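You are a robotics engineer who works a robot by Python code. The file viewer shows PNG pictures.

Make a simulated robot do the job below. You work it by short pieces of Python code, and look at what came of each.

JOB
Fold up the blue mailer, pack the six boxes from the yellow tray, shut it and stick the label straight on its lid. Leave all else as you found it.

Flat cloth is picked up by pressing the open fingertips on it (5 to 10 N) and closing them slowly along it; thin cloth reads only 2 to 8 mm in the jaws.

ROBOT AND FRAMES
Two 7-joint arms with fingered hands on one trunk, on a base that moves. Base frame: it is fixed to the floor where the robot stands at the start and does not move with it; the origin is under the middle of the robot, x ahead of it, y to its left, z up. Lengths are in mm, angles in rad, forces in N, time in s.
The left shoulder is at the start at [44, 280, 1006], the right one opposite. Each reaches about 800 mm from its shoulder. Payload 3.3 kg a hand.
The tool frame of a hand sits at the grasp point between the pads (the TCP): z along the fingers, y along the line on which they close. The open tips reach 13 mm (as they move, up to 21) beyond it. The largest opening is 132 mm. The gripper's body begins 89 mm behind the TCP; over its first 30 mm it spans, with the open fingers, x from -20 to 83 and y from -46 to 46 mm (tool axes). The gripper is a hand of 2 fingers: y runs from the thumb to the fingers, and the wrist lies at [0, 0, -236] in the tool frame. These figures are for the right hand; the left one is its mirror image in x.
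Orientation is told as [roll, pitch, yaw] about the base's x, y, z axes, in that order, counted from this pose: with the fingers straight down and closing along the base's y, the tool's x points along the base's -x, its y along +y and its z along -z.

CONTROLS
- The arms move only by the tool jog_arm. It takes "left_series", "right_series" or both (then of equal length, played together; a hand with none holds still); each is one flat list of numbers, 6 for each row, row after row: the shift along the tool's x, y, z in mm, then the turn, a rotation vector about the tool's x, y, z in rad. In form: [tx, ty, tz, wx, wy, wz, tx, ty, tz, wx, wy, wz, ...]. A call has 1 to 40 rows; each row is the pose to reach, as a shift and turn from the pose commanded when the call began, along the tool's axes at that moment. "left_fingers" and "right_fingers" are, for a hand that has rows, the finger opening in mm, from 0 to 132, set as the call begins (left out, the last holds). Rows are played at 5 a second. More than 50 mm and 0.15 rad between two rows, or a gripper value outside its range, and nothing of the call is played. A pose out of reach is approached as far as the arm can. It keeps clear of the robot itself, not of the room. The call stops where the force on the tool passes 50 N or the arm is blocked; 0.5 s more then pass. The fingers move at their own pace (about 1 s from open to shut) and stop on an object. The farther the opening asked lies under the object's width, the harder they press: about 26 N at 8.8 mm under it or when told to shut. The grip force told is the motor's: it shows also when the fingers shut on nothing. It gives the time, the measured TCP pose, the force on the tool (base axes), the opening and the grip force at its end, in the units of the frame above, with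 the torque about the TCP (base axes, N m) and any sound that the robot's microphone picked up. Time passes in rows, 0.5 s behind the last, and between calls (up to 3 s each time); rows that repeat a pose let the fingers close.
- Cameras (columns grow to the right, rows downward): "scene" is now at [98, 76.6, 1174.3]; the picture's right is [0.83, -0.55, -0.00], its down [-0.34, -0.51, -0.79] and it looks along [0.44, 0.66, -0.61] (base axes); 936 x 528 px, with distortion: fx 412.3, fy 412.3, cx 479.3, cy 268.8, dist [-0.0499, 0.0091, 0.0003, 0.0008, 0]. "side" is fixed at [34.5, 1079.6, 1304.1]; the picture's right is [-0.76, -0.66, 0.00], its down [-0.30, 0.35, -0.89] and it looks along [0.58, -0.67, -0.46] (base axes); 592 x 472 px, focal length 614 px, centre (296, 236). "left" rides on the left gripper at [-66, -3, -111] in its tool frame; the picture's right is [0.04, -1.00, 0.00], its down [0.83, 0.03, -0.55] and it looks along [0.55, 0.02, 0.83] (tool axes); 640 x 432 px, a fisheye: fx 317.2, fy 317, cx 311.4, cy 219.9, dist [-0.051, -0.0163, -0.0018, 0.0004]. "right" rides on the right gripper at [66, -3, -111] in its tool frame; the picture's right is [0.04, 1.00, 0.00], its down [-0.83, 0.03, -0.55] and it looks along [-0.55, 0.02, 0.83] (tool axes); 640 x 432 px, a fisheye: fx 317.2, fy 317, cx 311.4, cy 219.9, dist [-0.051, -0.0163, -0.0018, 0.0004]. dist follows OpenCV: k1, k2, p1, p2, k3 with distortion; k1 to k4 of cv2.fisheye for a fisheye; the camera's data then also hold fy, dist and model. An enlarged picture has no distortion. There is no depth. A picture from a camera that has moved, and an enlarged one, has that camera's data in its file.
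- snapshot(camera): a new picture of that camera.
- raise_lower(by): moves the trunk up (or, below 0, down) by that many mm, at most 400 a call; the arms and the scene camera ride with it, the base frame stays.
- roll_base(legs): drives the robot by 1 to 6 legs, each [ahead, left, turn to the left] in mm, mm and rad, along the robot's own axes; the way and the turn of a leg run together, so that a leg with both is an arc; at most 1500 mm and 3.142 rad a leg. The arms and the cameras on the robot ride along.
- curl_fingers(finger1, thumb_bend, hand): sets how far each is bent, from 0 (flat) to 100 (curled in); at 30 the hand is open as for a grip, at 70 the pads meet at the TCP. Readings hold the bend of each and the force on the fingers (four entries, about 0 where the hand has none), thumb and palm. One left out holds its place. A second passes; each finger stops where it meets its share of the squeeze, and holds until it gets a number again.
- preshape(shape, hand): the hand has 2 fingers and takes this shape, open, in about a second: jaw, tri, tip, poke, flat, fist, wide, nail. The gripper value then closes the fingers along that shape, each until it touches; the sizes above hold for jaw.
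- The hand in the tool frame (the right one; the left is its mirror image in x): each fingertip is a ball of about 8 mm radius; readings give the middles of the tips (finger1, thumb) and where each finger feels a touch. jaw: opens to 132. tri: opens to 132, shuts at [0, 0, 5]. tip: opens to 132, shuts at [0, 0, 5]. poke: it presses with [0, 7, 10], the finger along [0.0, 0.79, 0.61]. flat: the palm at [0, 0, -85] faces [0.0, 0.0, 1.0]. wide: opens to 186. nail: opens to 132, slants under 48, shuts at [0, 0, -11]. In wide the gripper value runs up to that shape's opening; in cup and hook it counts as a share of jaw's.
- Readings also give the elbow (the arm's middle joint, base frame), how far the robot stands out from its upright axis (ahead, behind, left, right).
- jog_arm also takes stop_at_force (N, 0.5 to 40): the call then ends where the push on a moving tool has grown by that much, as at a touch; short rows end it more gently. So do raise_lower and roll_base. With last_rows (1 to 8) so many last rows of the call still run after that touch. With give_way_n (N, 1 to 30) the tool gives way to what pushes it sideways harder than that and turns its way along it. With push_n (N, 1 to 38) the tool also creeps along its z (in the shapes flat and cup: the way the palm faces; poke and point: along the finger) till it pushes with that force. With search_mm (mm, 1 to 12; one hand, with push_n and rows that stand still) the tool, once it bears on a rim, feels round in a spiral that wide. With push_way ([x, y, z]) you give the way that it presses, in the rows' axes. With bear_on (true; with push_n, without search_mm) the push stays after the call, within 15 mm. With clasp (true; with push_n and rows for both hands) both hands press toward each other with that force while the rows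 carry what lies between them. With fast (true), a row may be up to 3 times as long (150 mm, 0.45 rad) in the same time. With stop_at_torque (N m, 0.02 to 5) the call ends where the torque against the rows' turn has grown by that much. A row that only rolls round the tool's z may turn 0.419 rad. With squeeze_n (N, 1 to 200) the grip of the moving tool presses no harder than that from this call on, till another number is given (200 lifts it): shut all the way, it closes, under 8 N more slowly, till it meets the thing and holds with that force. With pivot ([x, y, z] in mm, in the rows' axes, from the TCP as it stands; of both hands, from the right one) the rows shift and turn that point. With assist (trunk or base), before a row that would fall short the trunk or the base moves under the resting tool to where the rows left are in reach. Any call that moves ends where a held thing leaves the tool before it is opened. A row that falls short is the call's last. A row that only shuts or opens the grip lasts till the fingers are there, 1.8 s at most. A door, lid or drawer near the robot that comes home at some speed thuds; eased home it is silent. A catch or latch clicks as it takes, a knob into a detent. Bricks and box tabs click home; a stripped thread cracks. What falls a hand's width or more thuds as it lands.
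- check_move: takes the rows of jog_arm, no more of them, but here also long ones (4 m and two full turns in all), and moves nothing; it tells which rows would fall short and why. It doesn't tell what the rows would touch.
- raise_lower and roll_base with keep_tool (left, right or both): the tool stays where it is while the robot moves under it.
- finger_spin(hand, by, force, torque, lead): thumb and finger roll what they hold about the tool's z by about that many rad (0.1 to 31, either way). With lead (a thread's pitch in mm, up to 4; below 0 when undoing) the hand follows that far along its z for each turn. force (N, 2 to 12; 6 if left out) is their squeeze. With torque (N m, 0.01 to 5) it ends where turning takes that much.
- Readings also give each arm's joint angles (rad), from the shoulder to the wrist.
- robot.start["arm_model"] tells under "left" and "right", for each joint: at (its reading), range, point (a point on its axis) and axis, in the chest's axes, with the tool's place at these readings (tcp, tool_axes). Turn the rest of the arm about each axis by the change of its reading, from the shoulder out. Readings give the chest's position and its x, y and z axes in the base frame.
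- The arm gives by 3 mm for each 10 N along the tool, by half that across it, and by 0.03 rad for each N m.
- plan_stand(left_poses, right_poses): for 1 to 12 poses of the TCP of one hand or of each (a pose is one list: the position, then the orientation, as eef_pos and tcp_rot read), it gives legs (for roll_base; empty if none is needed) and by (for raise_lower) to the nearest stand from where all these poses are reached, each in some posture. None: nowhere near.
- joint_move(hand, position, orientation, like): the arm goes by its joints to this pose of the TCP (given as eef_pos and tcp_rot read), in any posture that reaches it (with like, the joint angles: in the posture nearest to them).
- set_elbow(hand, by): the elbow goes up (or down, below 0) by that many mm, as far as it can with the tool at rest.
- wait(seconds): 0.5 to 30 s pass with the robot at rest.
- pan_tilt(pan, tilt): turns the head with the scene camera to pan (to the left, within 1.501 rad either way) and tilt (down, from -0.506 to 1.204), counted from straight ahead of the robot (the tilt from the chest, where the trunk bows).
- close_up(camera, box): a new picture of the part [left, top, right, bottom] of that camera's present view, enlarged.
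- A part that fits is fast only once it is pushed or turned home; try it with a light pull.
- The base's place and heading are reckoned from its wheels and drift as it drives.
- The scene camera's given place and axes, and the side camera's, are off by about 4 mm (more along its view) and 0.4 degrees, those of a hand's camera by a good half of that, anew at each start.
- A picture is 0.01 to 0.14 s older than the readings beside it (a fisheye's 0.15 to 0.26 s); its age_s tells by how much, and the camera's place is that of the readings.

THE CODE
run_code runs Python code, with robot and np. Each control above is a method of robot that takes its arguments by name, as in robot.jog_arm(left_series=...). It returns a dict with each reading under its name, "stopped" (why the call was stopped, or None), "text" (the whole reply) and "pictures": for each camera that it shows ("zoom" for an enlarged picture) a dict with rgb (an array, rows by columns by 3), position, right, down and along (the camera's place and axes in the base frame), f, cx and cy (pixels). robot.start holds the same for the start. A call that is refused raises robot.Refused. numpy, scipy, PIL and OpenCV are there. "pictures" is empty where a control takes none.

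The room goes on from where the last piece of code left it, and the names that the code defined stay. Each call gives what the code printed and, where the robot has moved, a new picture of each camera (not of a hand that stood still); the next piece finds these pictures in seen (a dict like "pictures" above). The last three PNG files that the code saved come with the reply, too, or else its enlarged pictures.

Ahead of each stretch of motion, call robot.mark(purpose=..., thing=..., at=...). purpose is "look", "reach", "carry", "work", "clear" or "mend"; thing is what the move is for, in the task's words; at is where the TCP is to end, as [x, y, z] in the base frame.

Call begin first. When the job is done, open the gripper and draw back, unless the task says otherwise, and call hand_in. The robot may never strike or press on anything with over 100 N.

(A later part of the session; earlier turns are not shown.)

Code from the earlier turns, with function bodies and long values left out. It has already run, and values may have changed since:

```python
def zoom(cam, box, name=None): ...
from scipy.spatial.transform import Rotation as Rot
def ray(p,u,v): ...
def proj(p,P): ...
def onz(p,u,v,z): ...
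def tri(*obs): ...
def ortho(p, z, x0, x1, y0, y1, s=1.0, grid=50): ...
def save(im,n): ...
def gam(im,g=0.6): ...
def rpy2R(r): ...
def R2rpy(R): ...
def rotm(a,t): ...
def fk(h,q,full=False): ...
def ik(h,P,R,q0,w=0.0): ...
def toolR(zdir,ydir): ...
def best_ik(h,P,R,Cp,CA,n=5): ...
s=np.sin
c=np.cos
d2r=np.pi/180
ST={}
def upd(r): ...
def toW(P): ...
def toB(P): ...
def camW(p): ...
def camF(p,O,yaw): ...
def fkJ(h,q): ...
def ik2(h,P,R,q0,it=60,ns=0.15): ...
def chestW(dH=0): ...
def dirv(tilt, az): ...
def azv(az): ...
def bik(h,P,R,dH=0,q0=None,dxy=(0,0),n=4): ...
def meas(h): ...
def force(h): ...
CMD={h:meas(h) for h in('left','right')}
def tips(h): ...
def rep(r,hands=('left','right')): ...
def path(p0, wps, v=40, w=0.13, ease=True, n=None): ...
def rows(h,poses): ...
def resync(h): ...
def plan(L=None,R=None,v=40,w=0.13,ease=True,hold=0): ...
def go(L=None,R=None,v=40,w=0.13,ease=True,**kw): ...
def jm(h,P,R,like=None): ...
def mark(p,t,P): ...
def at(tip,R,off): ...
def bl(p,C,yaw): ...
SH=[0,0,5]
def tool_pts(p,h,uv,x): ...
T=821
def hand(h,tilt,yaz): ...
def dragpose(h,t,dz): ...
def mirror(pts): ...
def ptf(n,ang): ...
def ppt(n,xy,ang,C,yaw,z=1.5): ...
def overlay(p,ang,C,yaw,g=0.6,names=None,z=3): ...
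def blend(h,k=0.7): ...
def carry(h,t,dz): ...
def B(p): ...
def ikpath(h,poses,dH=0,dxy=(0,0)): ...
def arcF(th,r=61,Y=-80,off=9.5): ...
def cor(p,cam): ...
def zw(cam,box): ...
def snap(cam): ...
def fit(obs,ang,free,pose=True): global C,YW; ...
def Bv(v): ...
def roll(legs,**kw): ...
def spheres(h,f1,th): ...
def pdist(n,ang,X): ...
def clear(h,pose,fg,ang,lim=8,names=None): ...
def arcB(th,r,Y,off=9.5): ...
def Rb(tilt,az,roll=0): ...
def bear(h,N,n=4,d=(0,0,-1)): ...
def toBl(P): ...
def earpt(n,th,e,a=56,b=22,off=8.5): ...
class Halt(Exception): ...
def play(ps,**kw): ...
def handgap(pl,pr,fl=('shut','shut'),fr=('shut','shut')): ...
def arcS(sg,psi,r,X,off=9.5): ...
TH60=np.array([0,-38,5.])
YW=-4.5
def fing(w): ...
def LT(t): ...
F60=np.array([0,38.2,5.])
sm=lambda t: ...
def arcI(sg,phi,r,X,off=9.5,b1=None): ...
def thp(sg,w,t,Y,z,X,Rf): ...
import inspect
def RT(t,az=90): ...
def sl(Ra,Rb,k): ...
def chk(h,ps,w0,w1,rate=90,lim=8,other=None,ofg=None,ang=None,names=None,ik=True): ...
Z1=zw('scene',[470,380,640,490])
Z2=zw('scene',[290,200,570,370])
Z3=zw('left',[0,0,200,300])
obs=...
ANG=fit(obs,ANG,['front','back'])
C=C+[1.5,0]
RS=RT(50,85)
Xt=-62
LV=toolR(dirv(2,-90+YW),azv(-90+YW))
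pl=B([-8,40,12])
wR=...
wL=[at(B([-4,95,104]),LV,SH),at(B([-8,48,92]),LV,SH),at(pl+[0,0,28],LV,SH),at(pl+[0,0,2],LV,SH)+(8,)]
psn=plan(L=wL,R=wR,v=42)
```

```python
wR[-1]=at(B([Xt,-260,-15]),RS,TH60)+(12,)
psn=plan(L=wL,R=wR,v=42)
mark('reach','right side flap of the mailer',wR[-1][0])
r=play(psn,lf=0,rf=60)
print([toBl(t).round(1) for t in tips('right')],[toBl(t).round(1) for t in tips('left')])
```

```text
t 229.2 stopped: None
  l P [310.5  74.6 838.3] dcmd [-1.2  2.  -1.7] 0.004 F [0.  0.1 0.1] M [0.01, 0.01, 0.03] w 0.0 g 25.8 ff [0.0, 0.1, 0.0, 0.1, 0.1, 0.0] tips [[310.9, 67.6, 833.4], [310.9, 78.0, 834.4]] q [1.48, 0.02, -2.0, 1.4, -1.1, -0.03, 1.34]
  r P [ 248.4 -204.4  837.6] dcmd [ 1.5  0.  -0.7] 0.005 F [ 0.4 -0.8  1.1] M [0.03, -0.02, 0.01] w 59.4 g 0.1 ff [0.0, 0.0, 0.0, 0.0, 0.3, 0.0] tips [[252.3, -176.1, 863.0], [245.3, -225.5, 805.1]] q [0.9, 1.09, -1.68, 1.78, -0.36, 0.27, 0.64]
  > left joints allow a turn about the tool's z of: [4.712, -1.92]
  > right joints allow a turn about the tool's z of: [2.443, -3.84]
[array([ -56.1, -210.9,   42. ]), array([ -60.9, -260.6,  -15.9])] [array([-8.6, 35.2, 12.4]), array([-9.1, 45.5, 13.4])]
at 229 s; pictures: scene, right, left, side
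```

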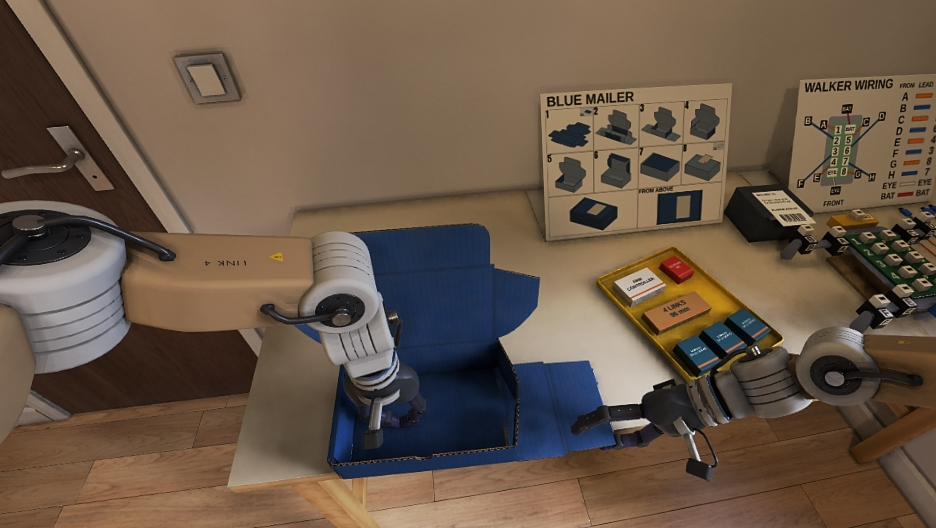

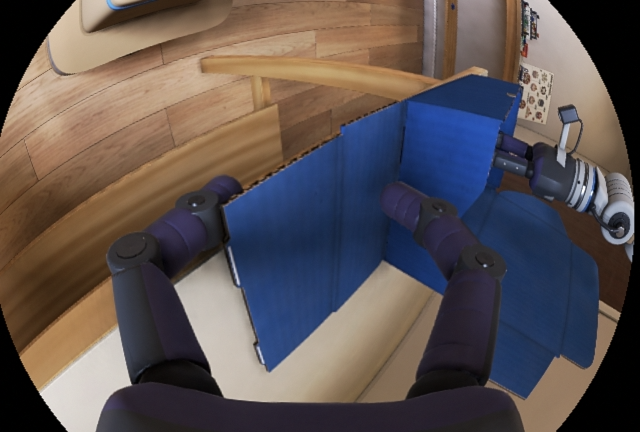

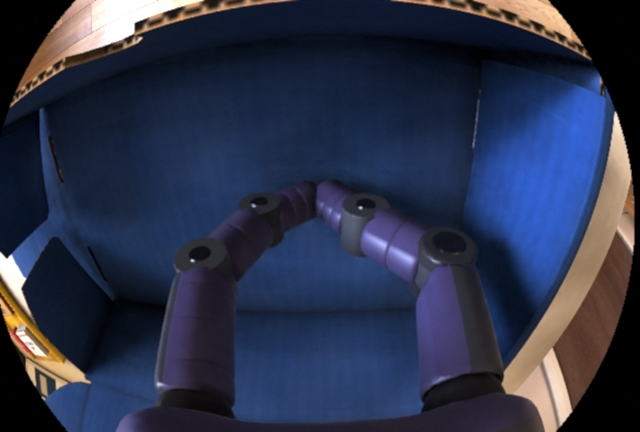

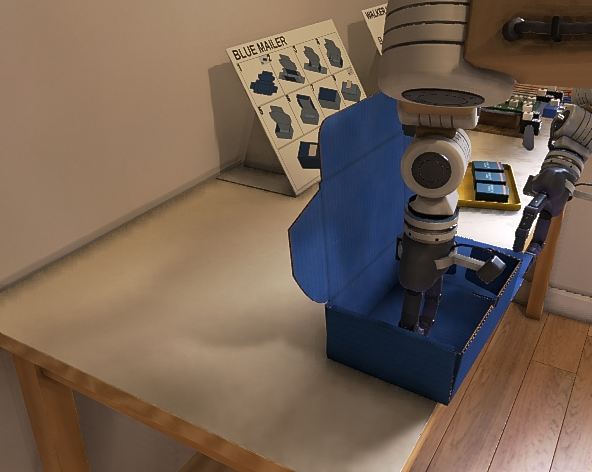

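```python
mark('work','base of the mailer (hold it down)',pl)
r=bear('left',20,n=3)
wpc=[at(arcS(-1,psi,r_,X),RS_,TH60)+(v_,) for psi,r_,X,v_,RS_ in[(4,137,-62,8,RS),(12,136,-58,10,RS),(25,135,-50,14,RS),(45,135,-40,20,RT(50,87)),(65,135,-32,20,RT(50,89)),(85,135,-24,18,RT(50,90)),(100,135,-20,12,RT(50,90))]]
print(handgap(meas('left'),wpc[-1][:2],('shut','shut'),('60','60')))
mark('work','right side flap of the mailer',wpc[-1][0])
r=go(R=wpc,v=16,hold=1)
Zb=zw('scene',[400,250,700,490]);save(overlay(Zb,{**ANG,'outR':100},C,YW,names=['base','front','inR','outR']),'a.png')
```

```text
t 230.1 stopped: None
  l P [311.   74.6 837.2] dcmd [-0.3  0.6  6.2] 0.000 F [-1.8  3.7 20.7] M [0.07, 0.03, -0.02] w 0.0 g 26.0 ff [0.0, 0.0, 0.0, 0.1, 0.1, 0.1] tips [[310.8, 69.0, 833.5], [311.2, 78.3, 833.6]] q [1.47, 0.01, -2.0, 1.38, -1.1, -0.03, 1.33]
  r P [ 248.2 -204.4  837.3] dcmd [ 0.2  0.  -0.5] 0.003 F [-0.5  0.3 -0.2] M [0.01, -0.01, 0.01] w 59.4 g 0.0 ff [0.1, 0.1, 0.1, 0.0, 0.1, 0.0] tips [[252.1, -176.0, 862.7], [245.1, -225.4, 804.8]] q [0.9, 1.09, -1.68, 1.78, -0.36, 0.27, 0.64]
  > left joints allow a turn about the tool's z of: [4.538, -1.92]
(52, 'wrist', 'f1_2')
t 234.5 stopped: None
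  l P [311.1  74.5 837.2] dcmd [-0.2  0.5  6.2] 0.002 F [-0.6  3.6 20.5] M [0.02, 0.03, -0.01] w 0.0 g 26.5 ff [0.0, 0.0, 0.0, 0.1, 0.0, 0.0] tips [[310.9, 68.9, 833.5], [311.3, 78.2, 833.6]] q [1.46, 0.01, -2.0, 1.38, -1.09, -0.03, 1.33]
  r P [292.  -51.7 989.1] dcmd [-2.1  0.8 -0.3] 0.004 F [0.4 0.1 0.3] M [-0.0, -0.01, 0.01] w 59.4 g 0.1 ff [0.1, 0.0, 0.1, 0.0, 0.0, 0.1] tips [[293.2, -23.0, 1014.3], [290.7, -72.2, 957.1]] q [1.29, 0.76, -1.54, 2.0, -0.68, 0.05, 1.18]
  > right joints allow a turn about the tool's z of: [1.92, -4.363]
at 235 s; pictures: scene, right, side, a.png
```

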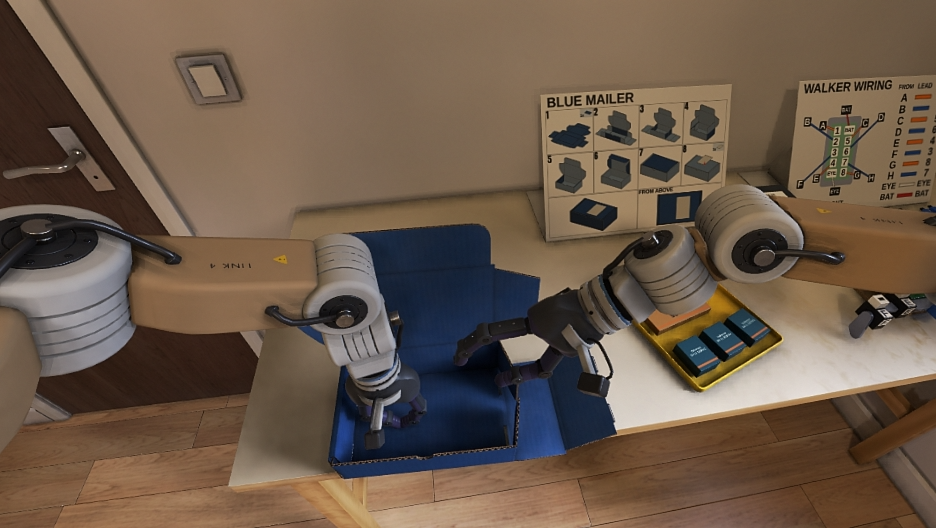

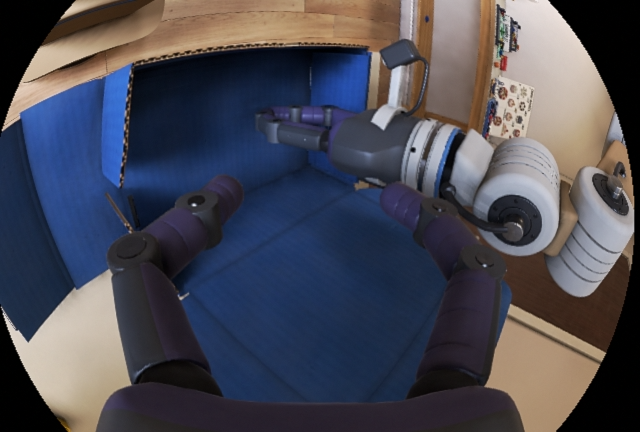

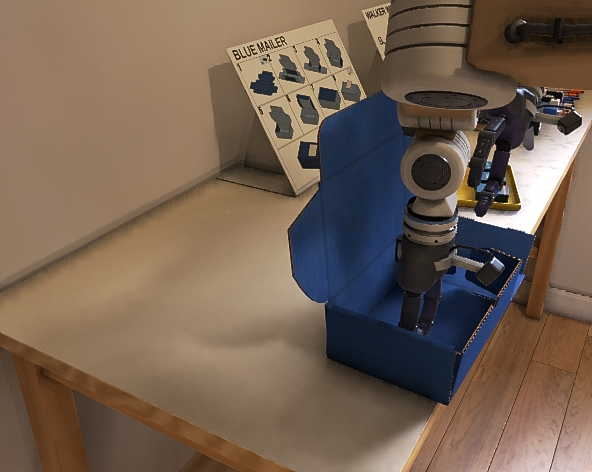

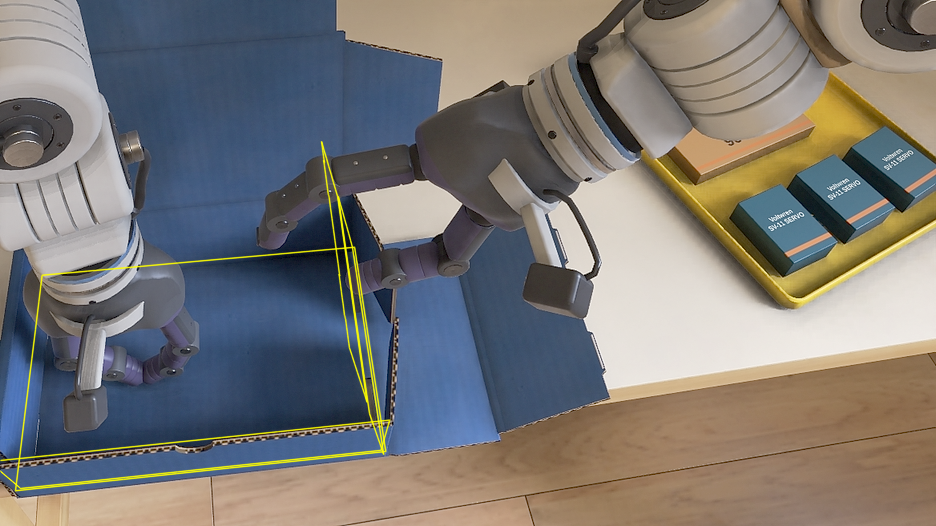

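```python
Z1=zw('scene',[480,330,640,470]);save(gam(Z1['rgb'],0.6),'a.png')
Z3=zw('right',[0,40,240,360]);save(gam(Z3['rgb'],0.55),'b.png')
Z4=zw('side',[440,190,560,320]);save(gam(Z4['rgb'],0.55),'c.png')
```

```text
at 235 s; pictures: a.png, b.png, c.png
```

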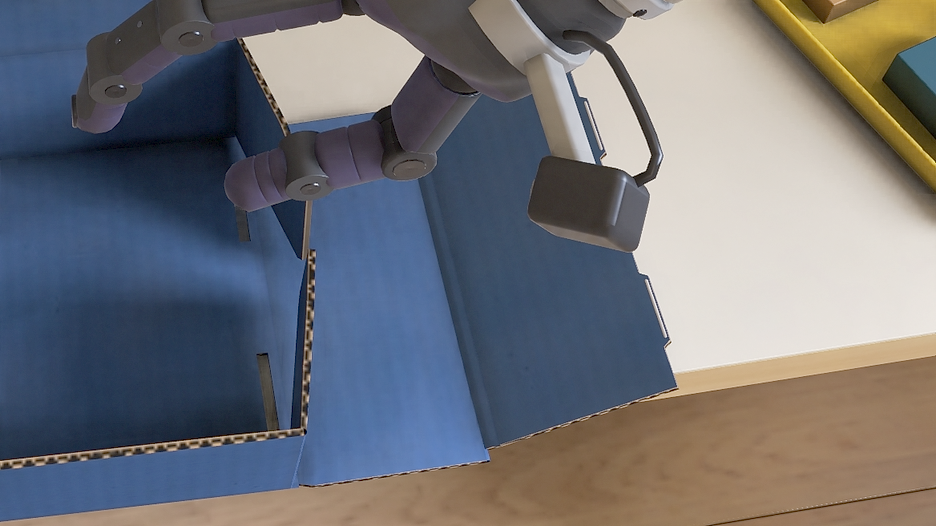

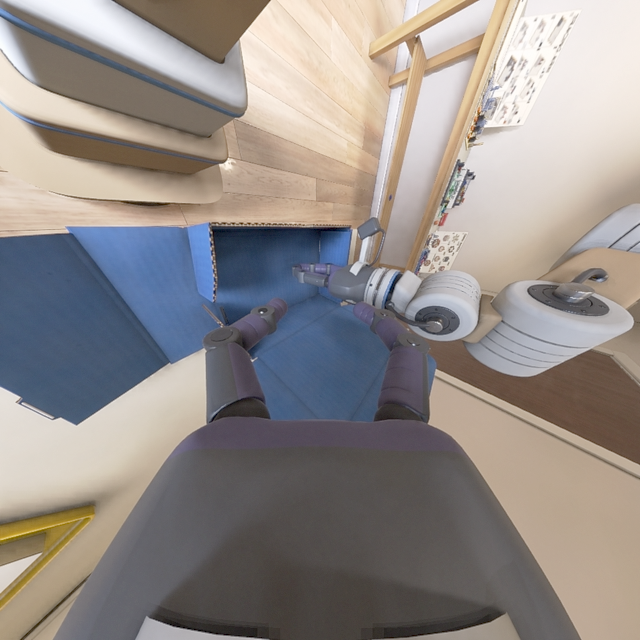

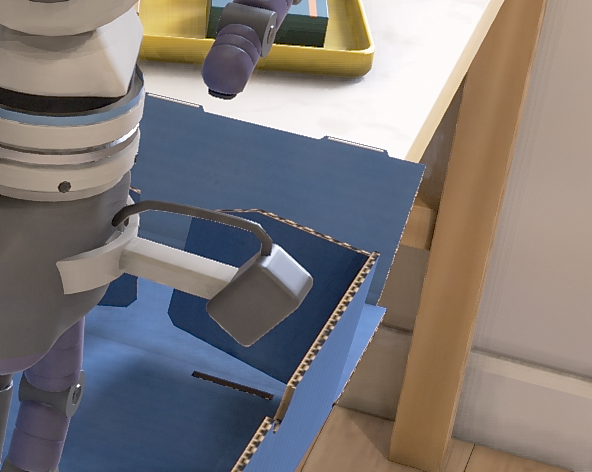

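```python
obs=[(Z1,'inR',(-70.5,-271.5,1.5),(677,388)),(Z1,'outR',(-78,-194,1.5),(489,461)),(Z1,'inR',(-28,-274.5,2.8),(648,275)),(Z1,'inR',(28,-274.5,2.8),(605,154)),
 (Z1,'front',(-149.5,-117.5,1.5),(304,433)),(Z1,'back',(149.5,-117.5,1.5),(241,38)),(Z1,'base',(-25,-114.3,2.8),(263,353)),(Z1,'base',(25,-114.3,2.8),(245,241)),(Z1,'outR',(-78,-120.3,1.5),(302,486)),
 (Z4,'inR',(-70.5,-271.5,1.5),(425,165)),(Z4,'outR',(-78,-194,2.8),(385,308)),(Z4,'front',(-149.5,-117.5,1.5),(378,254)),
 (Z3,'inR',(70.5,-271.5,2.8),(76,424)),(Z3,'outR',(78,-194,2.8),(173,363)),(Z3,'outR',(-78,-194,2.8),(67,226)),(Z3,'front',(-149.5,-117.5,1.5),(211,223)),(Z3,'front',(-149.5,117.5,1.5),(351,229)),
 (Z1,'fearR',(-132,-189.5,1.5),(308,216)) ]
A2=fit(obs[:-1],{**ANG,'outR':8,'brR':15,'inR':15},['front','back','outR','brR','inR'])
save(overlay(Z1,A2,C,YW,names=['base','front','inR','outR','fearR','bearR'],z=1.5),'a.png')
save(overlay(Z4,A2,C,YW,names=['base','front','inR','outR','fearR','bearR'],z=1.5),'b.png')
Z5=zw('left',[0,80,140,400]);save(overlay(Z5,A2,C,YW,names=['base','fearR','bearR']),'c.png')
```

```text
C [317.   31.4] yaw -2.9 {'front': np.float64(86.4), 'back': np.float64(87.7), 'outR': np.float64(7.7), 'brR': np.float64(-13.7), 'inR': np.float64(34.2)} res [1.4 2.1 1.6 1.9 2.9 0.3 1.3 1.1 3.1 1.6 0.5 3.7 4.4 4.9 4.2 2.4 4.8]
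at 235 s; pictures: a.png, b.png, c.png
```

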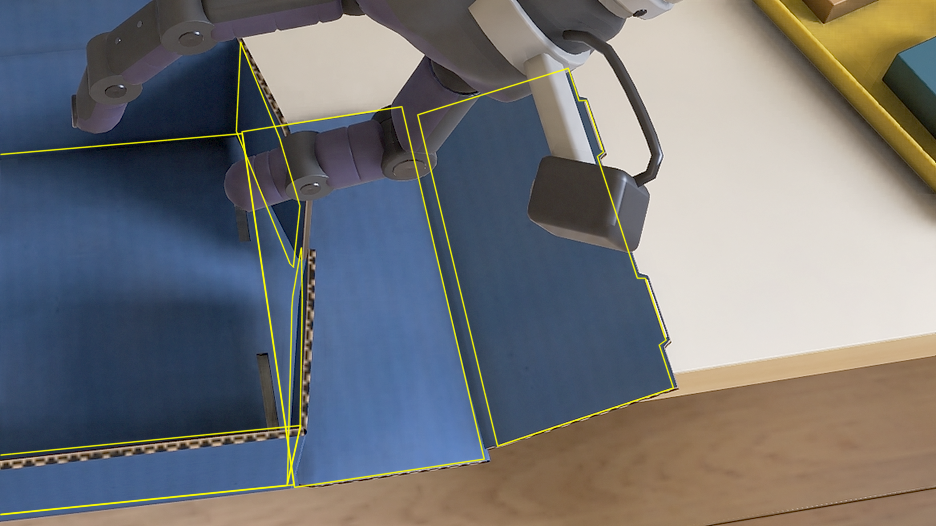

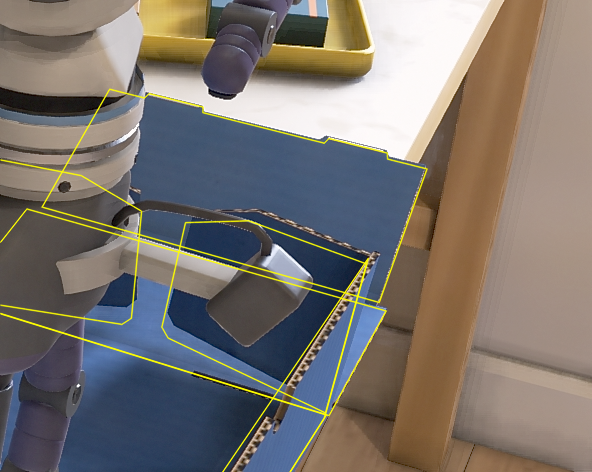

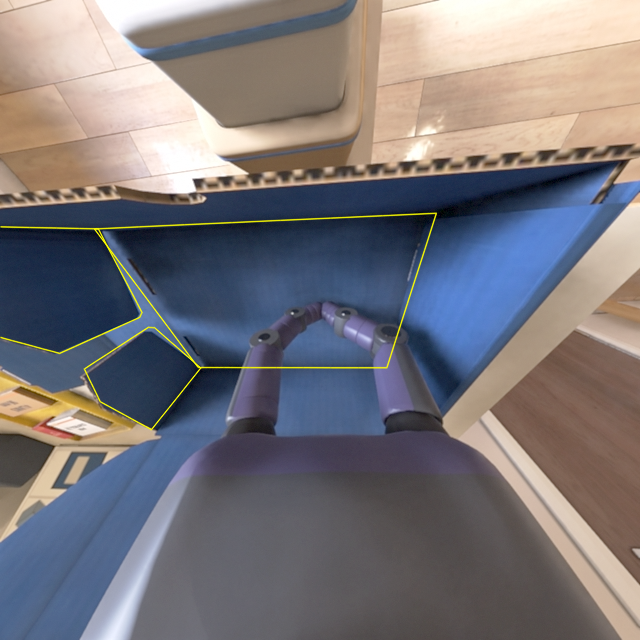

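```python
ANG=dict(A2);ANG.update(front=85,back=85,lid=-1.5,outR=8,brR=5,inR=15,fearR=78,bearR=77)
C=np.array([317.,30.5]);YW=-2.9
def RCf(t): return toolR(dirv(t,90+YW),azv(YW))
R0=CMD['right'][1];Rc_=RCf(52)
for w in (100,104,108):
  for Yt in (-70,):
    p=at(B([0,Yt,40]),Rc_,SH)
    for e in (160,163,166,169,172):
        print(w,Yt,e,{k:v for k,v in clear('right',p,(fing(w),fing(w)),{**ANG,'fearR':e,'bearR':e},lim=3).items() if k[:4] in('f1_2','f1_1')})
wp=[(B([-8,-140,135]),sl(R0,Rc_,0.45)),at(B([0,-165,75]),Rc_,SH),at(B([0,-148,44]),Rc_,SH)+(20,),at(B([0,-125,40]),Rc_,SH)+(12,),at(B([0,-95,40]),Rc_,SH)+(10,),at(B([0,-70,40]),Rc_,SH)+(12,)]
pe=path(CMD['right'],wp,35)
chk('right',pe,60,102,other=meas('left'),ofg=('shut','shut'),lim=12,names=['lid','dustR','back','front','inR','outR','base'])
```

```text
100 -70 160 {'f1_1/bearR': (1, 'o'), 'f1_2/bearR': (-5, 'o')}
100 -70 163 {'f1_1/bearR': (3, 'o'), 'f1_2/bearR': (-2, 'o')}
100 -70 166 {'f1_2/bearR': (0, 'o')}
100 -70 169 {}
100 -70 172 {}
104 -70 160 {'f1_1/bearR': (0, 'o'), 'f1_2/bearR': (-7, 'o')}
104 -70 163 {'f1_1/bearR': (2, 'o'), 'f1_2/bearR': (-4, 'o')}
104 -70 166 {'f1_2/bearR': (-2, 'o')}
104 -70 169 {'f1_2/bearR': (1, 'o')}
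104 -70 172 {}
108 -70 160 {'f1_1/bearR': (-1, 'o'), 'f1_2/bearR': (-9, 'o')}
108 -70 163 {'f1_1/bearR': (0, 'o'), 'f1_2/bearR': (-6, 'o')}
108 -70 166 {'f1_1/bearR': (2, 'o'), 'f1_2/bearR': (-4, 'o')}
108 -70 169 {'f1_2/bearR': (-1, 'o')}
108 -70 172 {'f1_2/bearR': (2, 'o')}
0 [-19. -88. 166.] w87 {}  e0 m0.54
1 [-17. -98. 162.] w102 {}  e0 m0.55
2 [ -15. -110.  157.] w102 {}  e0 m0.56
3 [ -13. -120.  151.] w102 {}  e0 m0.58
4 [ -10. -130.  144.] w102 {}  e0 m0.60
5 [  -9. -137.  138.] w102 {}  e0 m0.62
6 [  -7. -144.  131.] w102 {}  e0 m0.65
7 [  -6. -150.  124.] w102 {}  e0 m0.67
8 [  -4. -156.  117.] w102 {}  e0 m0.69
9 [  -3. -161.  109.] w102 {}  e0 m0.72
10 [  -2. -165.  101.] w102 {}  e0 m0.75
11 [  -1. -168.   91.] w102 {}  e0 m0.78
12 [  -0. -169.   80.] w102 {}  e0 m0.71
13 [   0. -164.   63.] w102 {}  e0 m0.73
14 [   0. -152.   47.] w102 {}  e0 m0.76
15 [   0. -140.   44.] w102 {}  e0 m0.76
16 [   0. -129.   43.] w102 {}  e0 m0.75
17 [   0. -119.   43.] w102 {'f1_2/back': (12, 'i'), 'th_2/front': (12, 'i')}  e0 m0.75
18 [   0. -109.   43.] w102 {'f1_2/back': (12, 'i'), 'th_2/front': (12, 'i')}  e0 m0.74
19 [  0. -99.  43.] w102 {'f1_1/back': (12, 'i'), 'f1_2/back': (12, 'i'), 'th_1/front': (12, 'i'), 'th_2/front': (12, 'i')}  e0 m0.73
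20 [  0. -88.  43.] w102 {'f1_1/back': (12, 'i'), 'f1_2/back': (12, 'i'), 'th_1/front': (12, 'i'), 'th_2/front': (12, 'i')}  e0 m0.73
21 [  0. -78.  43.] w102 {'f1_1/back': (12, 'i'), 'f1_2/back': (12, 'i'), 'th_1/front': (12, 'i'), 'th_2/front': (12, 'i')}  e0 m0.72
22 [ -0. -74.  43.] w102 {'f1_1/back': (12, 'i'), 'f1_2/back': (12, 'i'), 'th_1/front': (12, 'i'), 'th_2/front': (12, 'i')}  e0 m0.72
[ 0.9  0.6 -1.4  1.5 -0.7  0.1  2.3]
at 235 s; pictures: none, as the robot has not moved
```

```python
mark('mend','right ears of the mailer: crease them deeper',wp[-1][0])
r=play({'right':pe},rf=102,hold=1,quiet=True)
print(force('right'),ST['right_finger forces'],[toBl(t).round(1) for t in tips('right')],force('left'))
Ze=zw('scene',[400,300,600,480]);save(gam(Ze['rgb'],0.6),'a.png')
wp=[at(B([0,-140,46]),Rc_,SH)+(25,),at(B([0,-225,64]),Rc_,SH),at(B([-4,-287,58]),Rc_,SH)]
mark('reach','right side flap of the mailer',wp[-1][0])
r=go(R=wp,v=32,rf=60)
Z1=zw('scene',[480,330,640,470]);save(overlay(Z1,{**ANG,'fearR':90,'bearR':90},C,YW,names=['base','front','inR','outR','fearR','bearR'],z=1.5),'b.png')
Z3=zw('right',[150,0,490,260]);save(overlay(Z3,{**ANG,'fearR':90,'bearR':90},C,YW,names=['base','inR','outR','fearR','bearR'],z=1.5),'c.png')
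```

```text
[ 0.  -0.4 -0.7] [1.1, 0.0, 0.0, 0.0, 0.7, 0.0] [array([  41.3, -108. ,   68.7]), array([-35.4, -34.5,  14.2])] [-0.6  3.4 20.6]
t 242.0 stopped: None
  l P [311.1  74.3 837.2] dcmd [0.  2.2 4.5] 0.000 F [-1.2  3.3 19.5] M [0.06, -0.0, -0.03] w 0.0 g 26.0 ff [0.0, 0.0, 0.1, 0.1, 0.0, 0.0] tips [[310.5, 67.9, 839.1], [311.1, 73.9, 832.0]] q [1.46, 0.01, -2.0, 1.38, -1.09, -0.03, 1.33]
  r P [ 299.4 -260.4  882. ] dcmd [ 1.1 -0.6 -0.1] 0.870 F [-0.6  0.1  0.2] M [-0.03, 0.01, 0.01] w 59.9 g 0.1 ff [0.1, 0.0, 0.0, 0.0, 0.1, 0.0] tips [[326.7, -282.6, 897.8], [280.0, -233.0, 862.9]] q [0.98, 1.08, -1.48, 1.51, -0.72, 0.59, 2.05]
  > right joints allow a turn about the tool's z of: [1.047, -5.411]
at 242 s; pictures: scene, right, side, a.png, b.png, c.png
```

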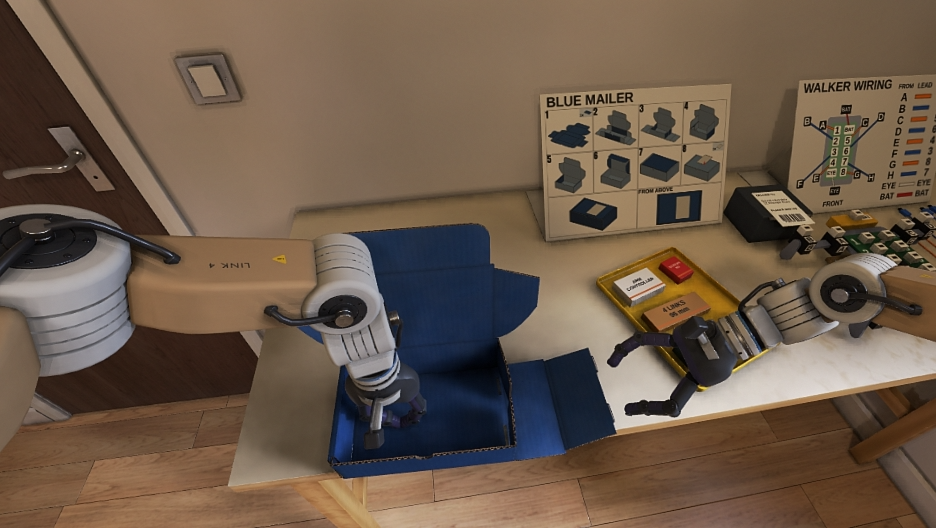

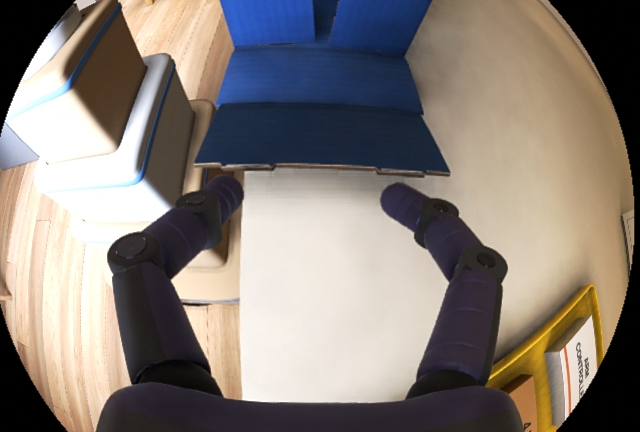

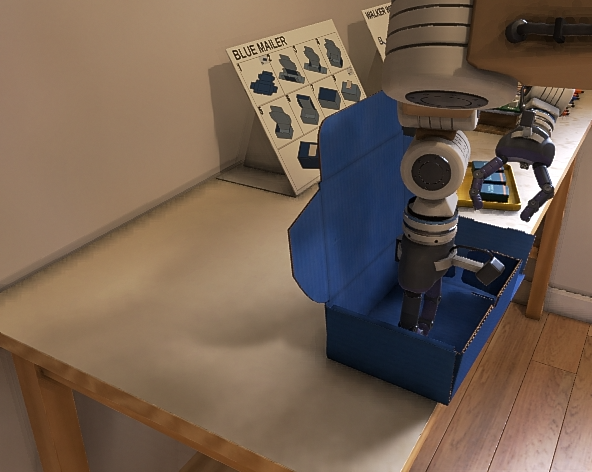

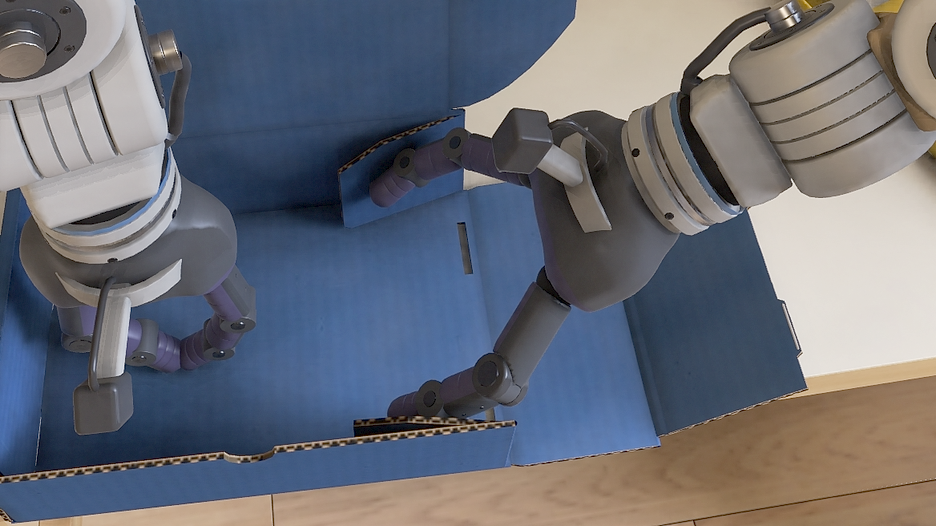

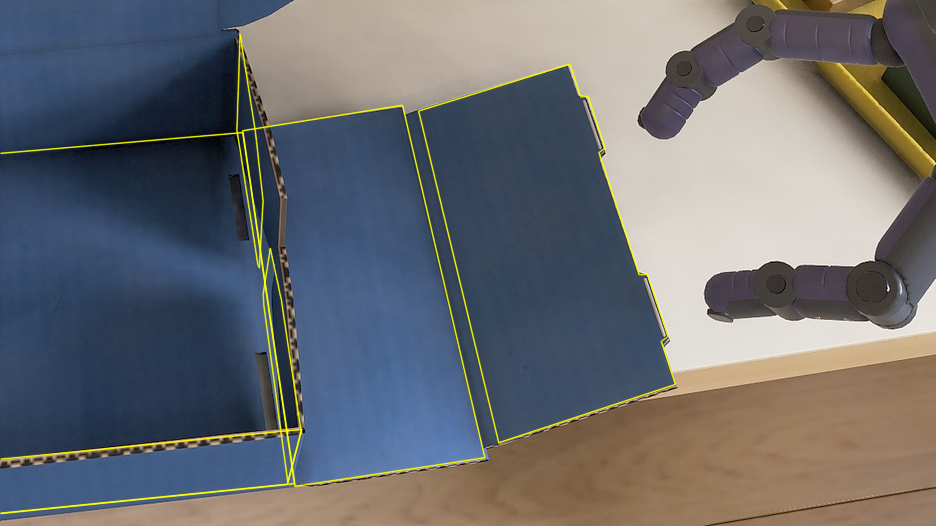

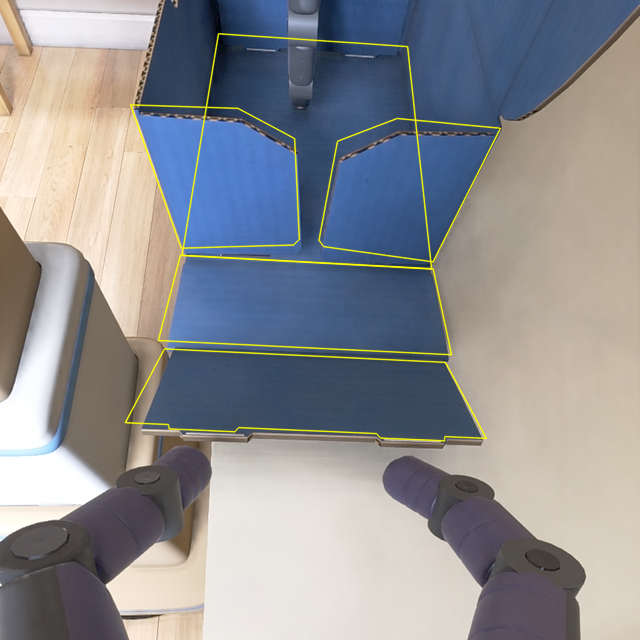

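```python
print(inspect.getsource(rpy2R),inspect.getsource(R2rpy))
print([l for l in inspect.findsource(rpy2R)[0] if 'R0' in l])
R0=np.diag([-1.,1,-1])
for h in CMD: resync(h)
print(Rot.from_matrix(meas('right')[1]@Rc_.T).magnitude(),Rot.from_matrix(meas('left')[1]@LV.T).magnitude(),[toBl(t).round(1) for t in tips('right')])
CMD['right']=(CMD['right'][0],Rc_)
obs=[(Z1,'inR',(-70.5,-271.5,1.5),(677,386)),(Z1,'inR',(70.5,-271.5,2.8),(571,65)),(Z1,'outR',(-78,-194,1.5),(487,460)),
 (Z1,'front',(-149.5,-117.5,1.5),(303,432)),(Z1,'back',(149.5,-117.5,1.5),(240,32)),(Z1,'fearR',(-144,-165,1.5),(284,249)),(Z1,'bearR',(144,-165,1.5),(283,197)),
 (Z3,'fearR',(-132,-189.5,0),(295,150)),(Z3,'bearR',(132,-189.5,0),(338,162)),(Z3,'fearR',(-144,-165,0),(243,122)),(Z3,'bearR',(144,-165,0),(400,133)),(Z3,'inR',(-70.5,-271.5,1.5),(142,431)),(Z3,'inR',(70.5,-271.5,1.5),(484,442)),(Z3,'outR',(78,-194,2.8),(446,362)),(Z3,'outR',(-78,-194,2.8),(166,349))]
A2=fit(obs,{**ANG,'fearR':86,'bearR':84},['front','back','outR','inR','fearR','bearR'])
```

```text
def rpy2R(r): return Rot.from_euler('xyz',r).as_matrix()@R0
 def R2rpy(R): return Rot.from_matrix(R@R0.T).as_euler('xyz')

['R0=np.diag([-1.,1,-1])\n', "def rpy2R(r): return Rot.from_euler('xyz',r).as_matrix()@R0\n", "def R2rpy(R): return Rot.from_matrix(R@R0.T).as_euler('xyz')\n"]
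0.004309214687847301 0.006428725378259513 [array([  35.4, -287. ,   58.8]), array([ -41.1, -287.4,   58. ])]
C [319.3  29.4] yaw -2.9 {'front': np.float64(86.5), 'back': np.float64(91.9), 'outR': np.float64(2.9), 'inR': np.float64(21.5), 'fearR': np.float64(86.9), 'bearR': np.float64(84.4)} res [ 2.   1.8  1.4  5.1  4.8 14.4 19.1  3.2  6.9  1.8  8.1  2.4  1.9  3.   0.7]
at 242 s; pictures: none, as the robot has not moved
```

```python
C=np.array([317.5,30.3]);YW=-2.9
ANG.update(front=85,back=86,outR=7,brR=6,inR=14,fearR=87,bearR=87)
def Wd(psi,phi,rho,X,off=9.5):
    a=psi*d2r;b=(psi+phi)*d2r
    return B([X,-(120.3+73.7*c(a)+(6.5+rho)*c(b)+off*s(b)),1.5+73.7*s(a)+(6.5+rho)*s(b)-off*c(b)])
XO=-26
def Rr_(k,t): return sl(RCf(t),RT(t),k)
wq=[at(B([34,-291,36]),Rc_,F60)+(20,),at(B([34,-284,16]),Rc_,F60)+(16,),at(B([34,-254,15]),Rc_,F60)+(14,)]
ST_=[(12,22,34,0,52),(25,24,33,0.05,52),(40,25,21,0.3,50),(55,26,4,0.6,47),(70,27,-13,0.85,43),(83,28,-23,1,38),(90,32,XO,1,34)]
wq+=[at(Wd(psi,ph_,48,X),Rr_(k,t),F60)+(16,) for psi,ph_,X,k,t in ST_]
wq+=[at(arcI(-1,48,52,XO),RT(30),F60)+(8,)]
for (psi,ph_,X,k,t),p in zip(ST_,wq[3:]): print(psi,toBl(p[0]+p[1]@F60).round(),toBl(p[0]+p[1]@TH60).round(),clear('right',p[:2],('60','60'),{**ANG,'outR':psi,'brR':ph_/3,'inR':ph_*2/3},6))
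pq=path(CMD['right'],wq,20);print(len(pq))
chk('right',pq[:9],60,60,lim=8,names=['inR','outR','dustR'])
chk('right',pq[9::3],60,60,other=meas('left'),ofg=('shut','shut'),lim=12,names=['lid','dustR'])
def LTa(t,az): return toolR(dirv(t,-az+YW),azv(-az+YW))
AF={**ANG,'outR':90,'brR':65,'inR':115,'fearR':90,'bearR':90}
for tp in (3,12):
  pr=at(B([XO,-118,35]),RT(tp),SH)
  for X,t,az in ((40,30,70),(40,40,72),(44,45,72),(40,50,75)):
    p=at(B([X,-114,86]),LTa(t,az),[0,-5,4.4]);b=bik('left',*p,q0=ST['left_joint angles'])
    print(tp,X,t,az,handgap(p,pr,('shut','shut'),(fing(10),fing(10))),clear('left',p,('shut','shut'),AF,15,names=['lid','tuck','dustR','dustL','back']),'e%.0f m%.2f'%(b[2],b[3]))
```

```text
12 [  34. -243.   39.] [ -42. -243.   39.] {'f1_1/inR': (-5, 'o'), 'f1_2/inR': (-3, 'o'), 'th_1/inR': (-5, 'o'), 'th_2/inR': (-3, 'o')}
25 [  33. -230.   68.] [ -43. -234.   63.] {'f1_1/inR': (1, 'o'), 'f1_2/inR': (-2, 'o'), 'th_2/inR': (4, 'o')}
40 [  21. -208.   94.] [ -47. -231.   68.] {'f1_1/inR': (3, 'o'), 'f1_2/inR': (-2, 'o')}
55 [   4. -180.  114.] [ -41. -223.   69.] {'f1_1/inR': (6, 'o'), 'f1_2/inR': (-2, 'o')}
70 [ -13. -148.  126.] [ -31. -202.   75.] {'f1_2/inR': (-2, 'o')}
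83 [ -23. -119.  129.] [ -23. -179.   82.] {'f1_2/inR': (-2, 'o')}
90 [-26. -99. 126.] [ -26. -163.   84.] {'f1_2/inR': (-2, 'o')}
25
0 [  -4. -293.   54.] w60 {}  e0 m0.77
1 [  -4. -295.   39.] w60 {}  e0 m0.80
2 [  -4. -291.   22.] w60 {}  e0 m0.83
3 [  -4. -281.   19.] w60 {'f1_2/table': 8}  e0 m0.83
4 [  -4. -265.   18.] w60 {'f1_2/table': 7}  e0 m0.84
5 [  -4. -255.   20.] w60 {'f1_1/inR': (2, 'o'), 'f1_2/inR': (5, 'o'), 'th_1/inR': (2, 'o'), 'th_2/inR': (5, 'o')}  e0 m0.84
6 [  -4. -249.   37.] w60 {'f1_1/inR': (-8, 'i'), 'f1_2/inR': (-9, 'i'), 'th_1/inR': (-8, 'i'), 'th_2/inR': (-9, 'i')}  e0 m0.82
7 [  -4. -243.   53.] w60 {'f1_2/inR': (8, 'i'), 'th_2/inR': (5, 'i')}  e0 m0.81
8 [  -5. -237.   67.] w60 {}  e0 m0.80
[ 1.   1.  -1.5  1.6 -0.7  0.4  2.1]
0 [  -6. -232.   74.] w60 {}  e0 m0.80
1 [ -14. -220.   87.] w60 {}  e0 m0.74
2 [ -18. -206.   95.] w60 {}  e0 m0.66
3 [ -22. -182.  104.] w60 {}  e0 m0.59
4 [ -25. -140.  109.] w60 {}  e0 m0.54
5 [ -26. -121.  108.] w60 {}  e0 m0.56
[ 1.5  0.6 -1.8  1.9 -0.8 -0.1  1.3]
3 40 30 70 (-16, 'cam', 'flange') {} e0 m0.40
3 40 40 72 (0, 'cam', 'body') {} e0 m0.55
3 44 45 72 (4, 'cam', 'body') {} e0 m0.61
3 40 50 75 (13, 'f1_0', 'pcb') {} e0 m0.66
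12 40 30 70 (3, 'cam', 'body') {} e0 m0.40
12 40 40 72 (17, 'cam', 'body') {} e0 m0.55
12 44 45 72 (22, 'cam', 'body') {} e0 m0.61
12 40 50 75 (25, 'f1_0', 'pcb') {} e0 m0.66
at 242 s; pictures: none, as the robot has not moved
```

```python
mark('work','right side wall of the mailer',wq[-1][0])
r=play({'right':pq},hold=2)
print([toBl(t).round(1) for t in tips('right')])
Zb=zw('scene',[400,280,660,490]);save(overlay(Zb,{**ANG,'outR':90,'brR':24,'inR':24},C,YW,names=['base','front','back','inR','outR']),'a.png')
Z5=zw('left',[0,60,200,400]);save(gam(Z5['rgb'],0.55),'b.png')
```

```text
t 247.7 stopped: None
  l P [311.2  74.4 837.2] dcmd [-0.1  0.7  5.9] 0.002 F [-2.2  1.8 20.3] M [0.02, 0.05, 0.01] w 0.0 g 26.1 ff [0.0, 0.0, 0.1, 0.0, 0.1, 0.0] tips [[310.9, 68.8, 833.5], [310.4, 77.5, 834.2]] q [1.46, 0.01, -2.0, 1.37, -1.09, -0.03, 1.33]
  r P [284.1 -89.4 930.9] dcmd [-1.4 -0.2  1.7] 0.003 F [0.1 0.5 1.2] M [0.05, 0.0, 0.05] w 60.2 g 0.1 ff [1.1, 0.0, 0.0, 0.0, 0.0, 0.0] tips [[286.1, -53.0, 946.3], [282.3, -119.9, 907.3]] q [1.36, 0.63, -1.61, 1.96, -0.97, -0.1, 1.29]
  > right_touch: [[3.1, 38.7, 15.2], -]
  > right joints allow a turn about the tool's z of: [1.745, -4.538]
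[array([-27.1, -84.7, 125.3]), array([ -27.6, -151.8,   86.3])]
at 248 s; pictures: scene, right, side, a.png, b.png
```

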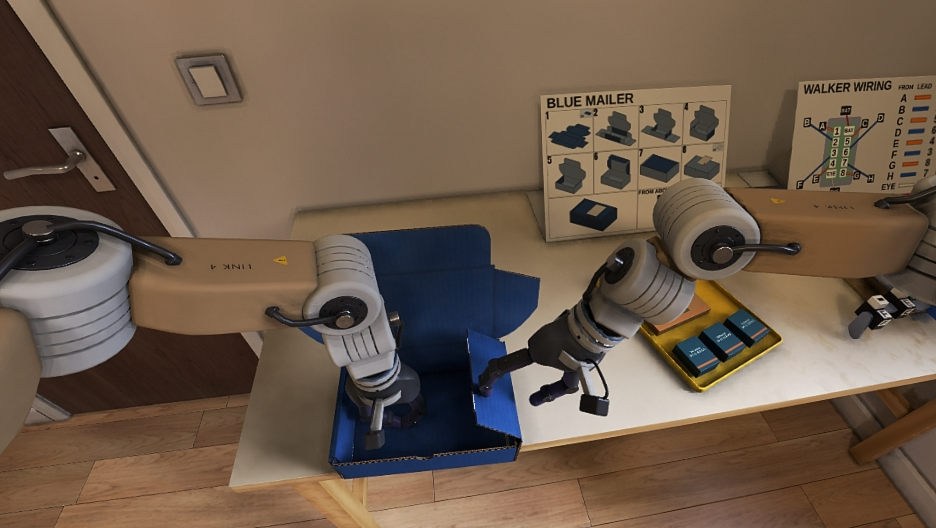

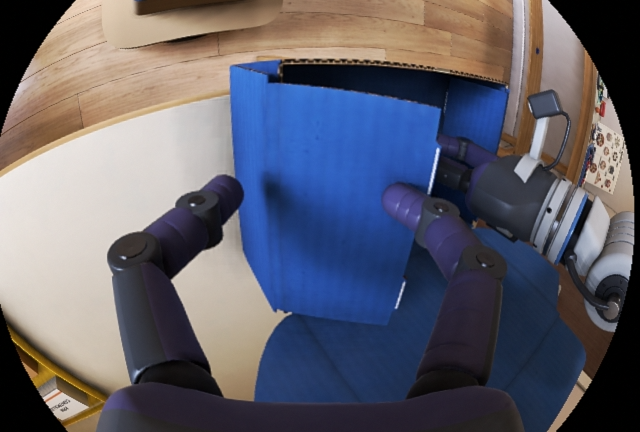

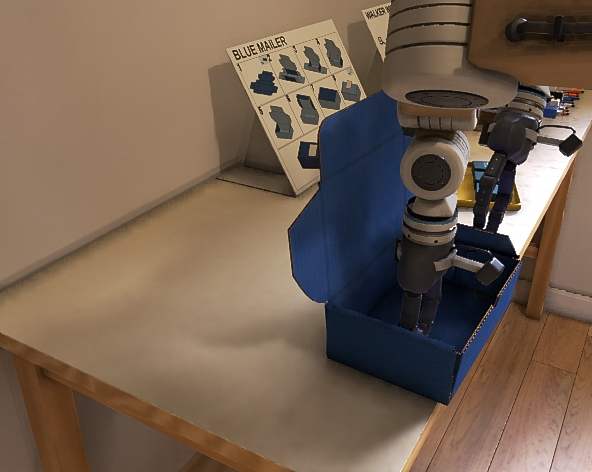

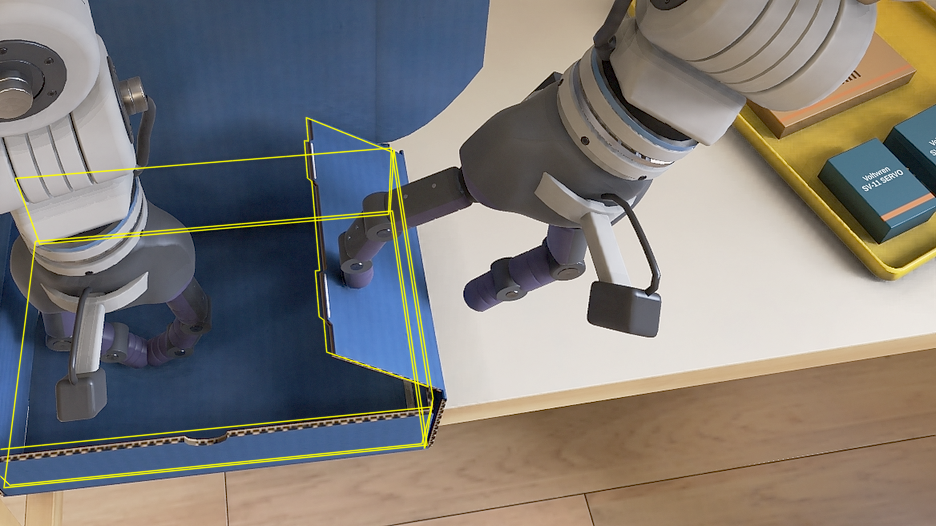

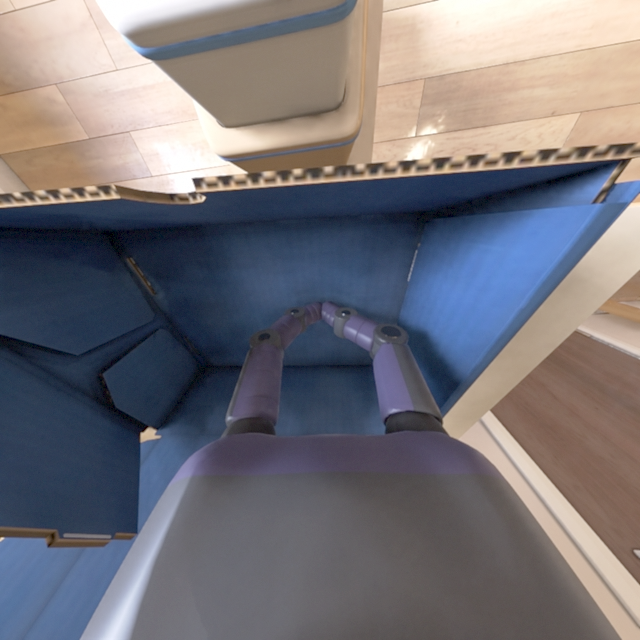

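```python
wp=[at(arcI(-1,ph_,r_,XO),RT(t),F60) for ph_,r_,t in[(60,52,30),(75,52,30),(90,51,30),(108,50,30)]]
mark('work','right inner wall of the mailer',B([XO,-117,36]))
r=go(R=wp,v=10,quiet=True)
print(force('right'),ST['right_finger forces'],[toBl(t).round(1) for t in tips('right')])
play({'right':[thp(-1,w,t,129.5,z,XO,RT) for w,t,z in[(54,27,35),(49,23,35.5),(48,20,36)]]},rf=48,squeeze_n=14,quiet=True)
print(force('right'),ST['right_finger forces'],[toBl(t).round(1) for t in tips('right')])
r=play({'right':[thp(-1,w,t,129.5,z,XO,RT) for w,t,z in[(40,17,35.5),(33,14,35),(31,12,34)]]},rf=31,hold=1)
print([toBl(t).round(1) for t in tips('right')])
Z5=zw('left',[0,100,160,360]);save(gam(Z5['rgb'],0.5),'b.png')
```

```text
[ 0.4 -0.3  3.1] [2.2, 0.0, 0.0, 0.1, 0.0, 0.0] [array([-27.1, -62.9,  74.1]), array([ -27.6, -129.9,   35.1])]
[0.2 0.4 0.3] [3.0, 0.0, 0.0, 0.0, 2.3, 0.0] [array([-27.9, -67. ,  60.1]), array([ -27.3, -129.7,   39.1])]
t 252.0 stopped: None
  l P [311.2  74.4 837.1] dcmd [-0.2  0.3  5.9] 0.001 F [-0.3  0.2 19.6] M [0.03, 0.04, 0.0] w 0.0 g 25.6 ff [0.0, 0.1, 0.1, 0.0, 0.1, 0.0] tips [[310.9, 68.7, 833.4], [310.4, 77.5, 834.1]] q [1.47, 0.01, -2.0, 1.38, -1.09, -0.03, 1.34]
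  r P [285.7 -74.3 864.1] dcmd [-0.4  1.4 -0.7] 0.006 F [-0.3  2.4  0.7] M [0.02, 0.01, 0.03] w 37.7 g 4.6 ff [3.0, 0.0, 0.0, 0.1, 1.9, 0.0] tips [[287.6, -45.7, 864.7], [284.7, -96.7, 855.3]] q [1.37, 0.27, -1.74, 1.7, -1.15, -0.21, 1.43]
  > right_touch: [[0.1, 22.9, 7.6], [0.2, -17.8, 5.1]]
  > right joints allow a turn about the tool's z of: [1.571, -4.712]
[array([-26. , -77.4,  43.7]), array([ -26.3, -128.5,   34.3])]
at 252 s; pictures: scene, right, side, b.png
```

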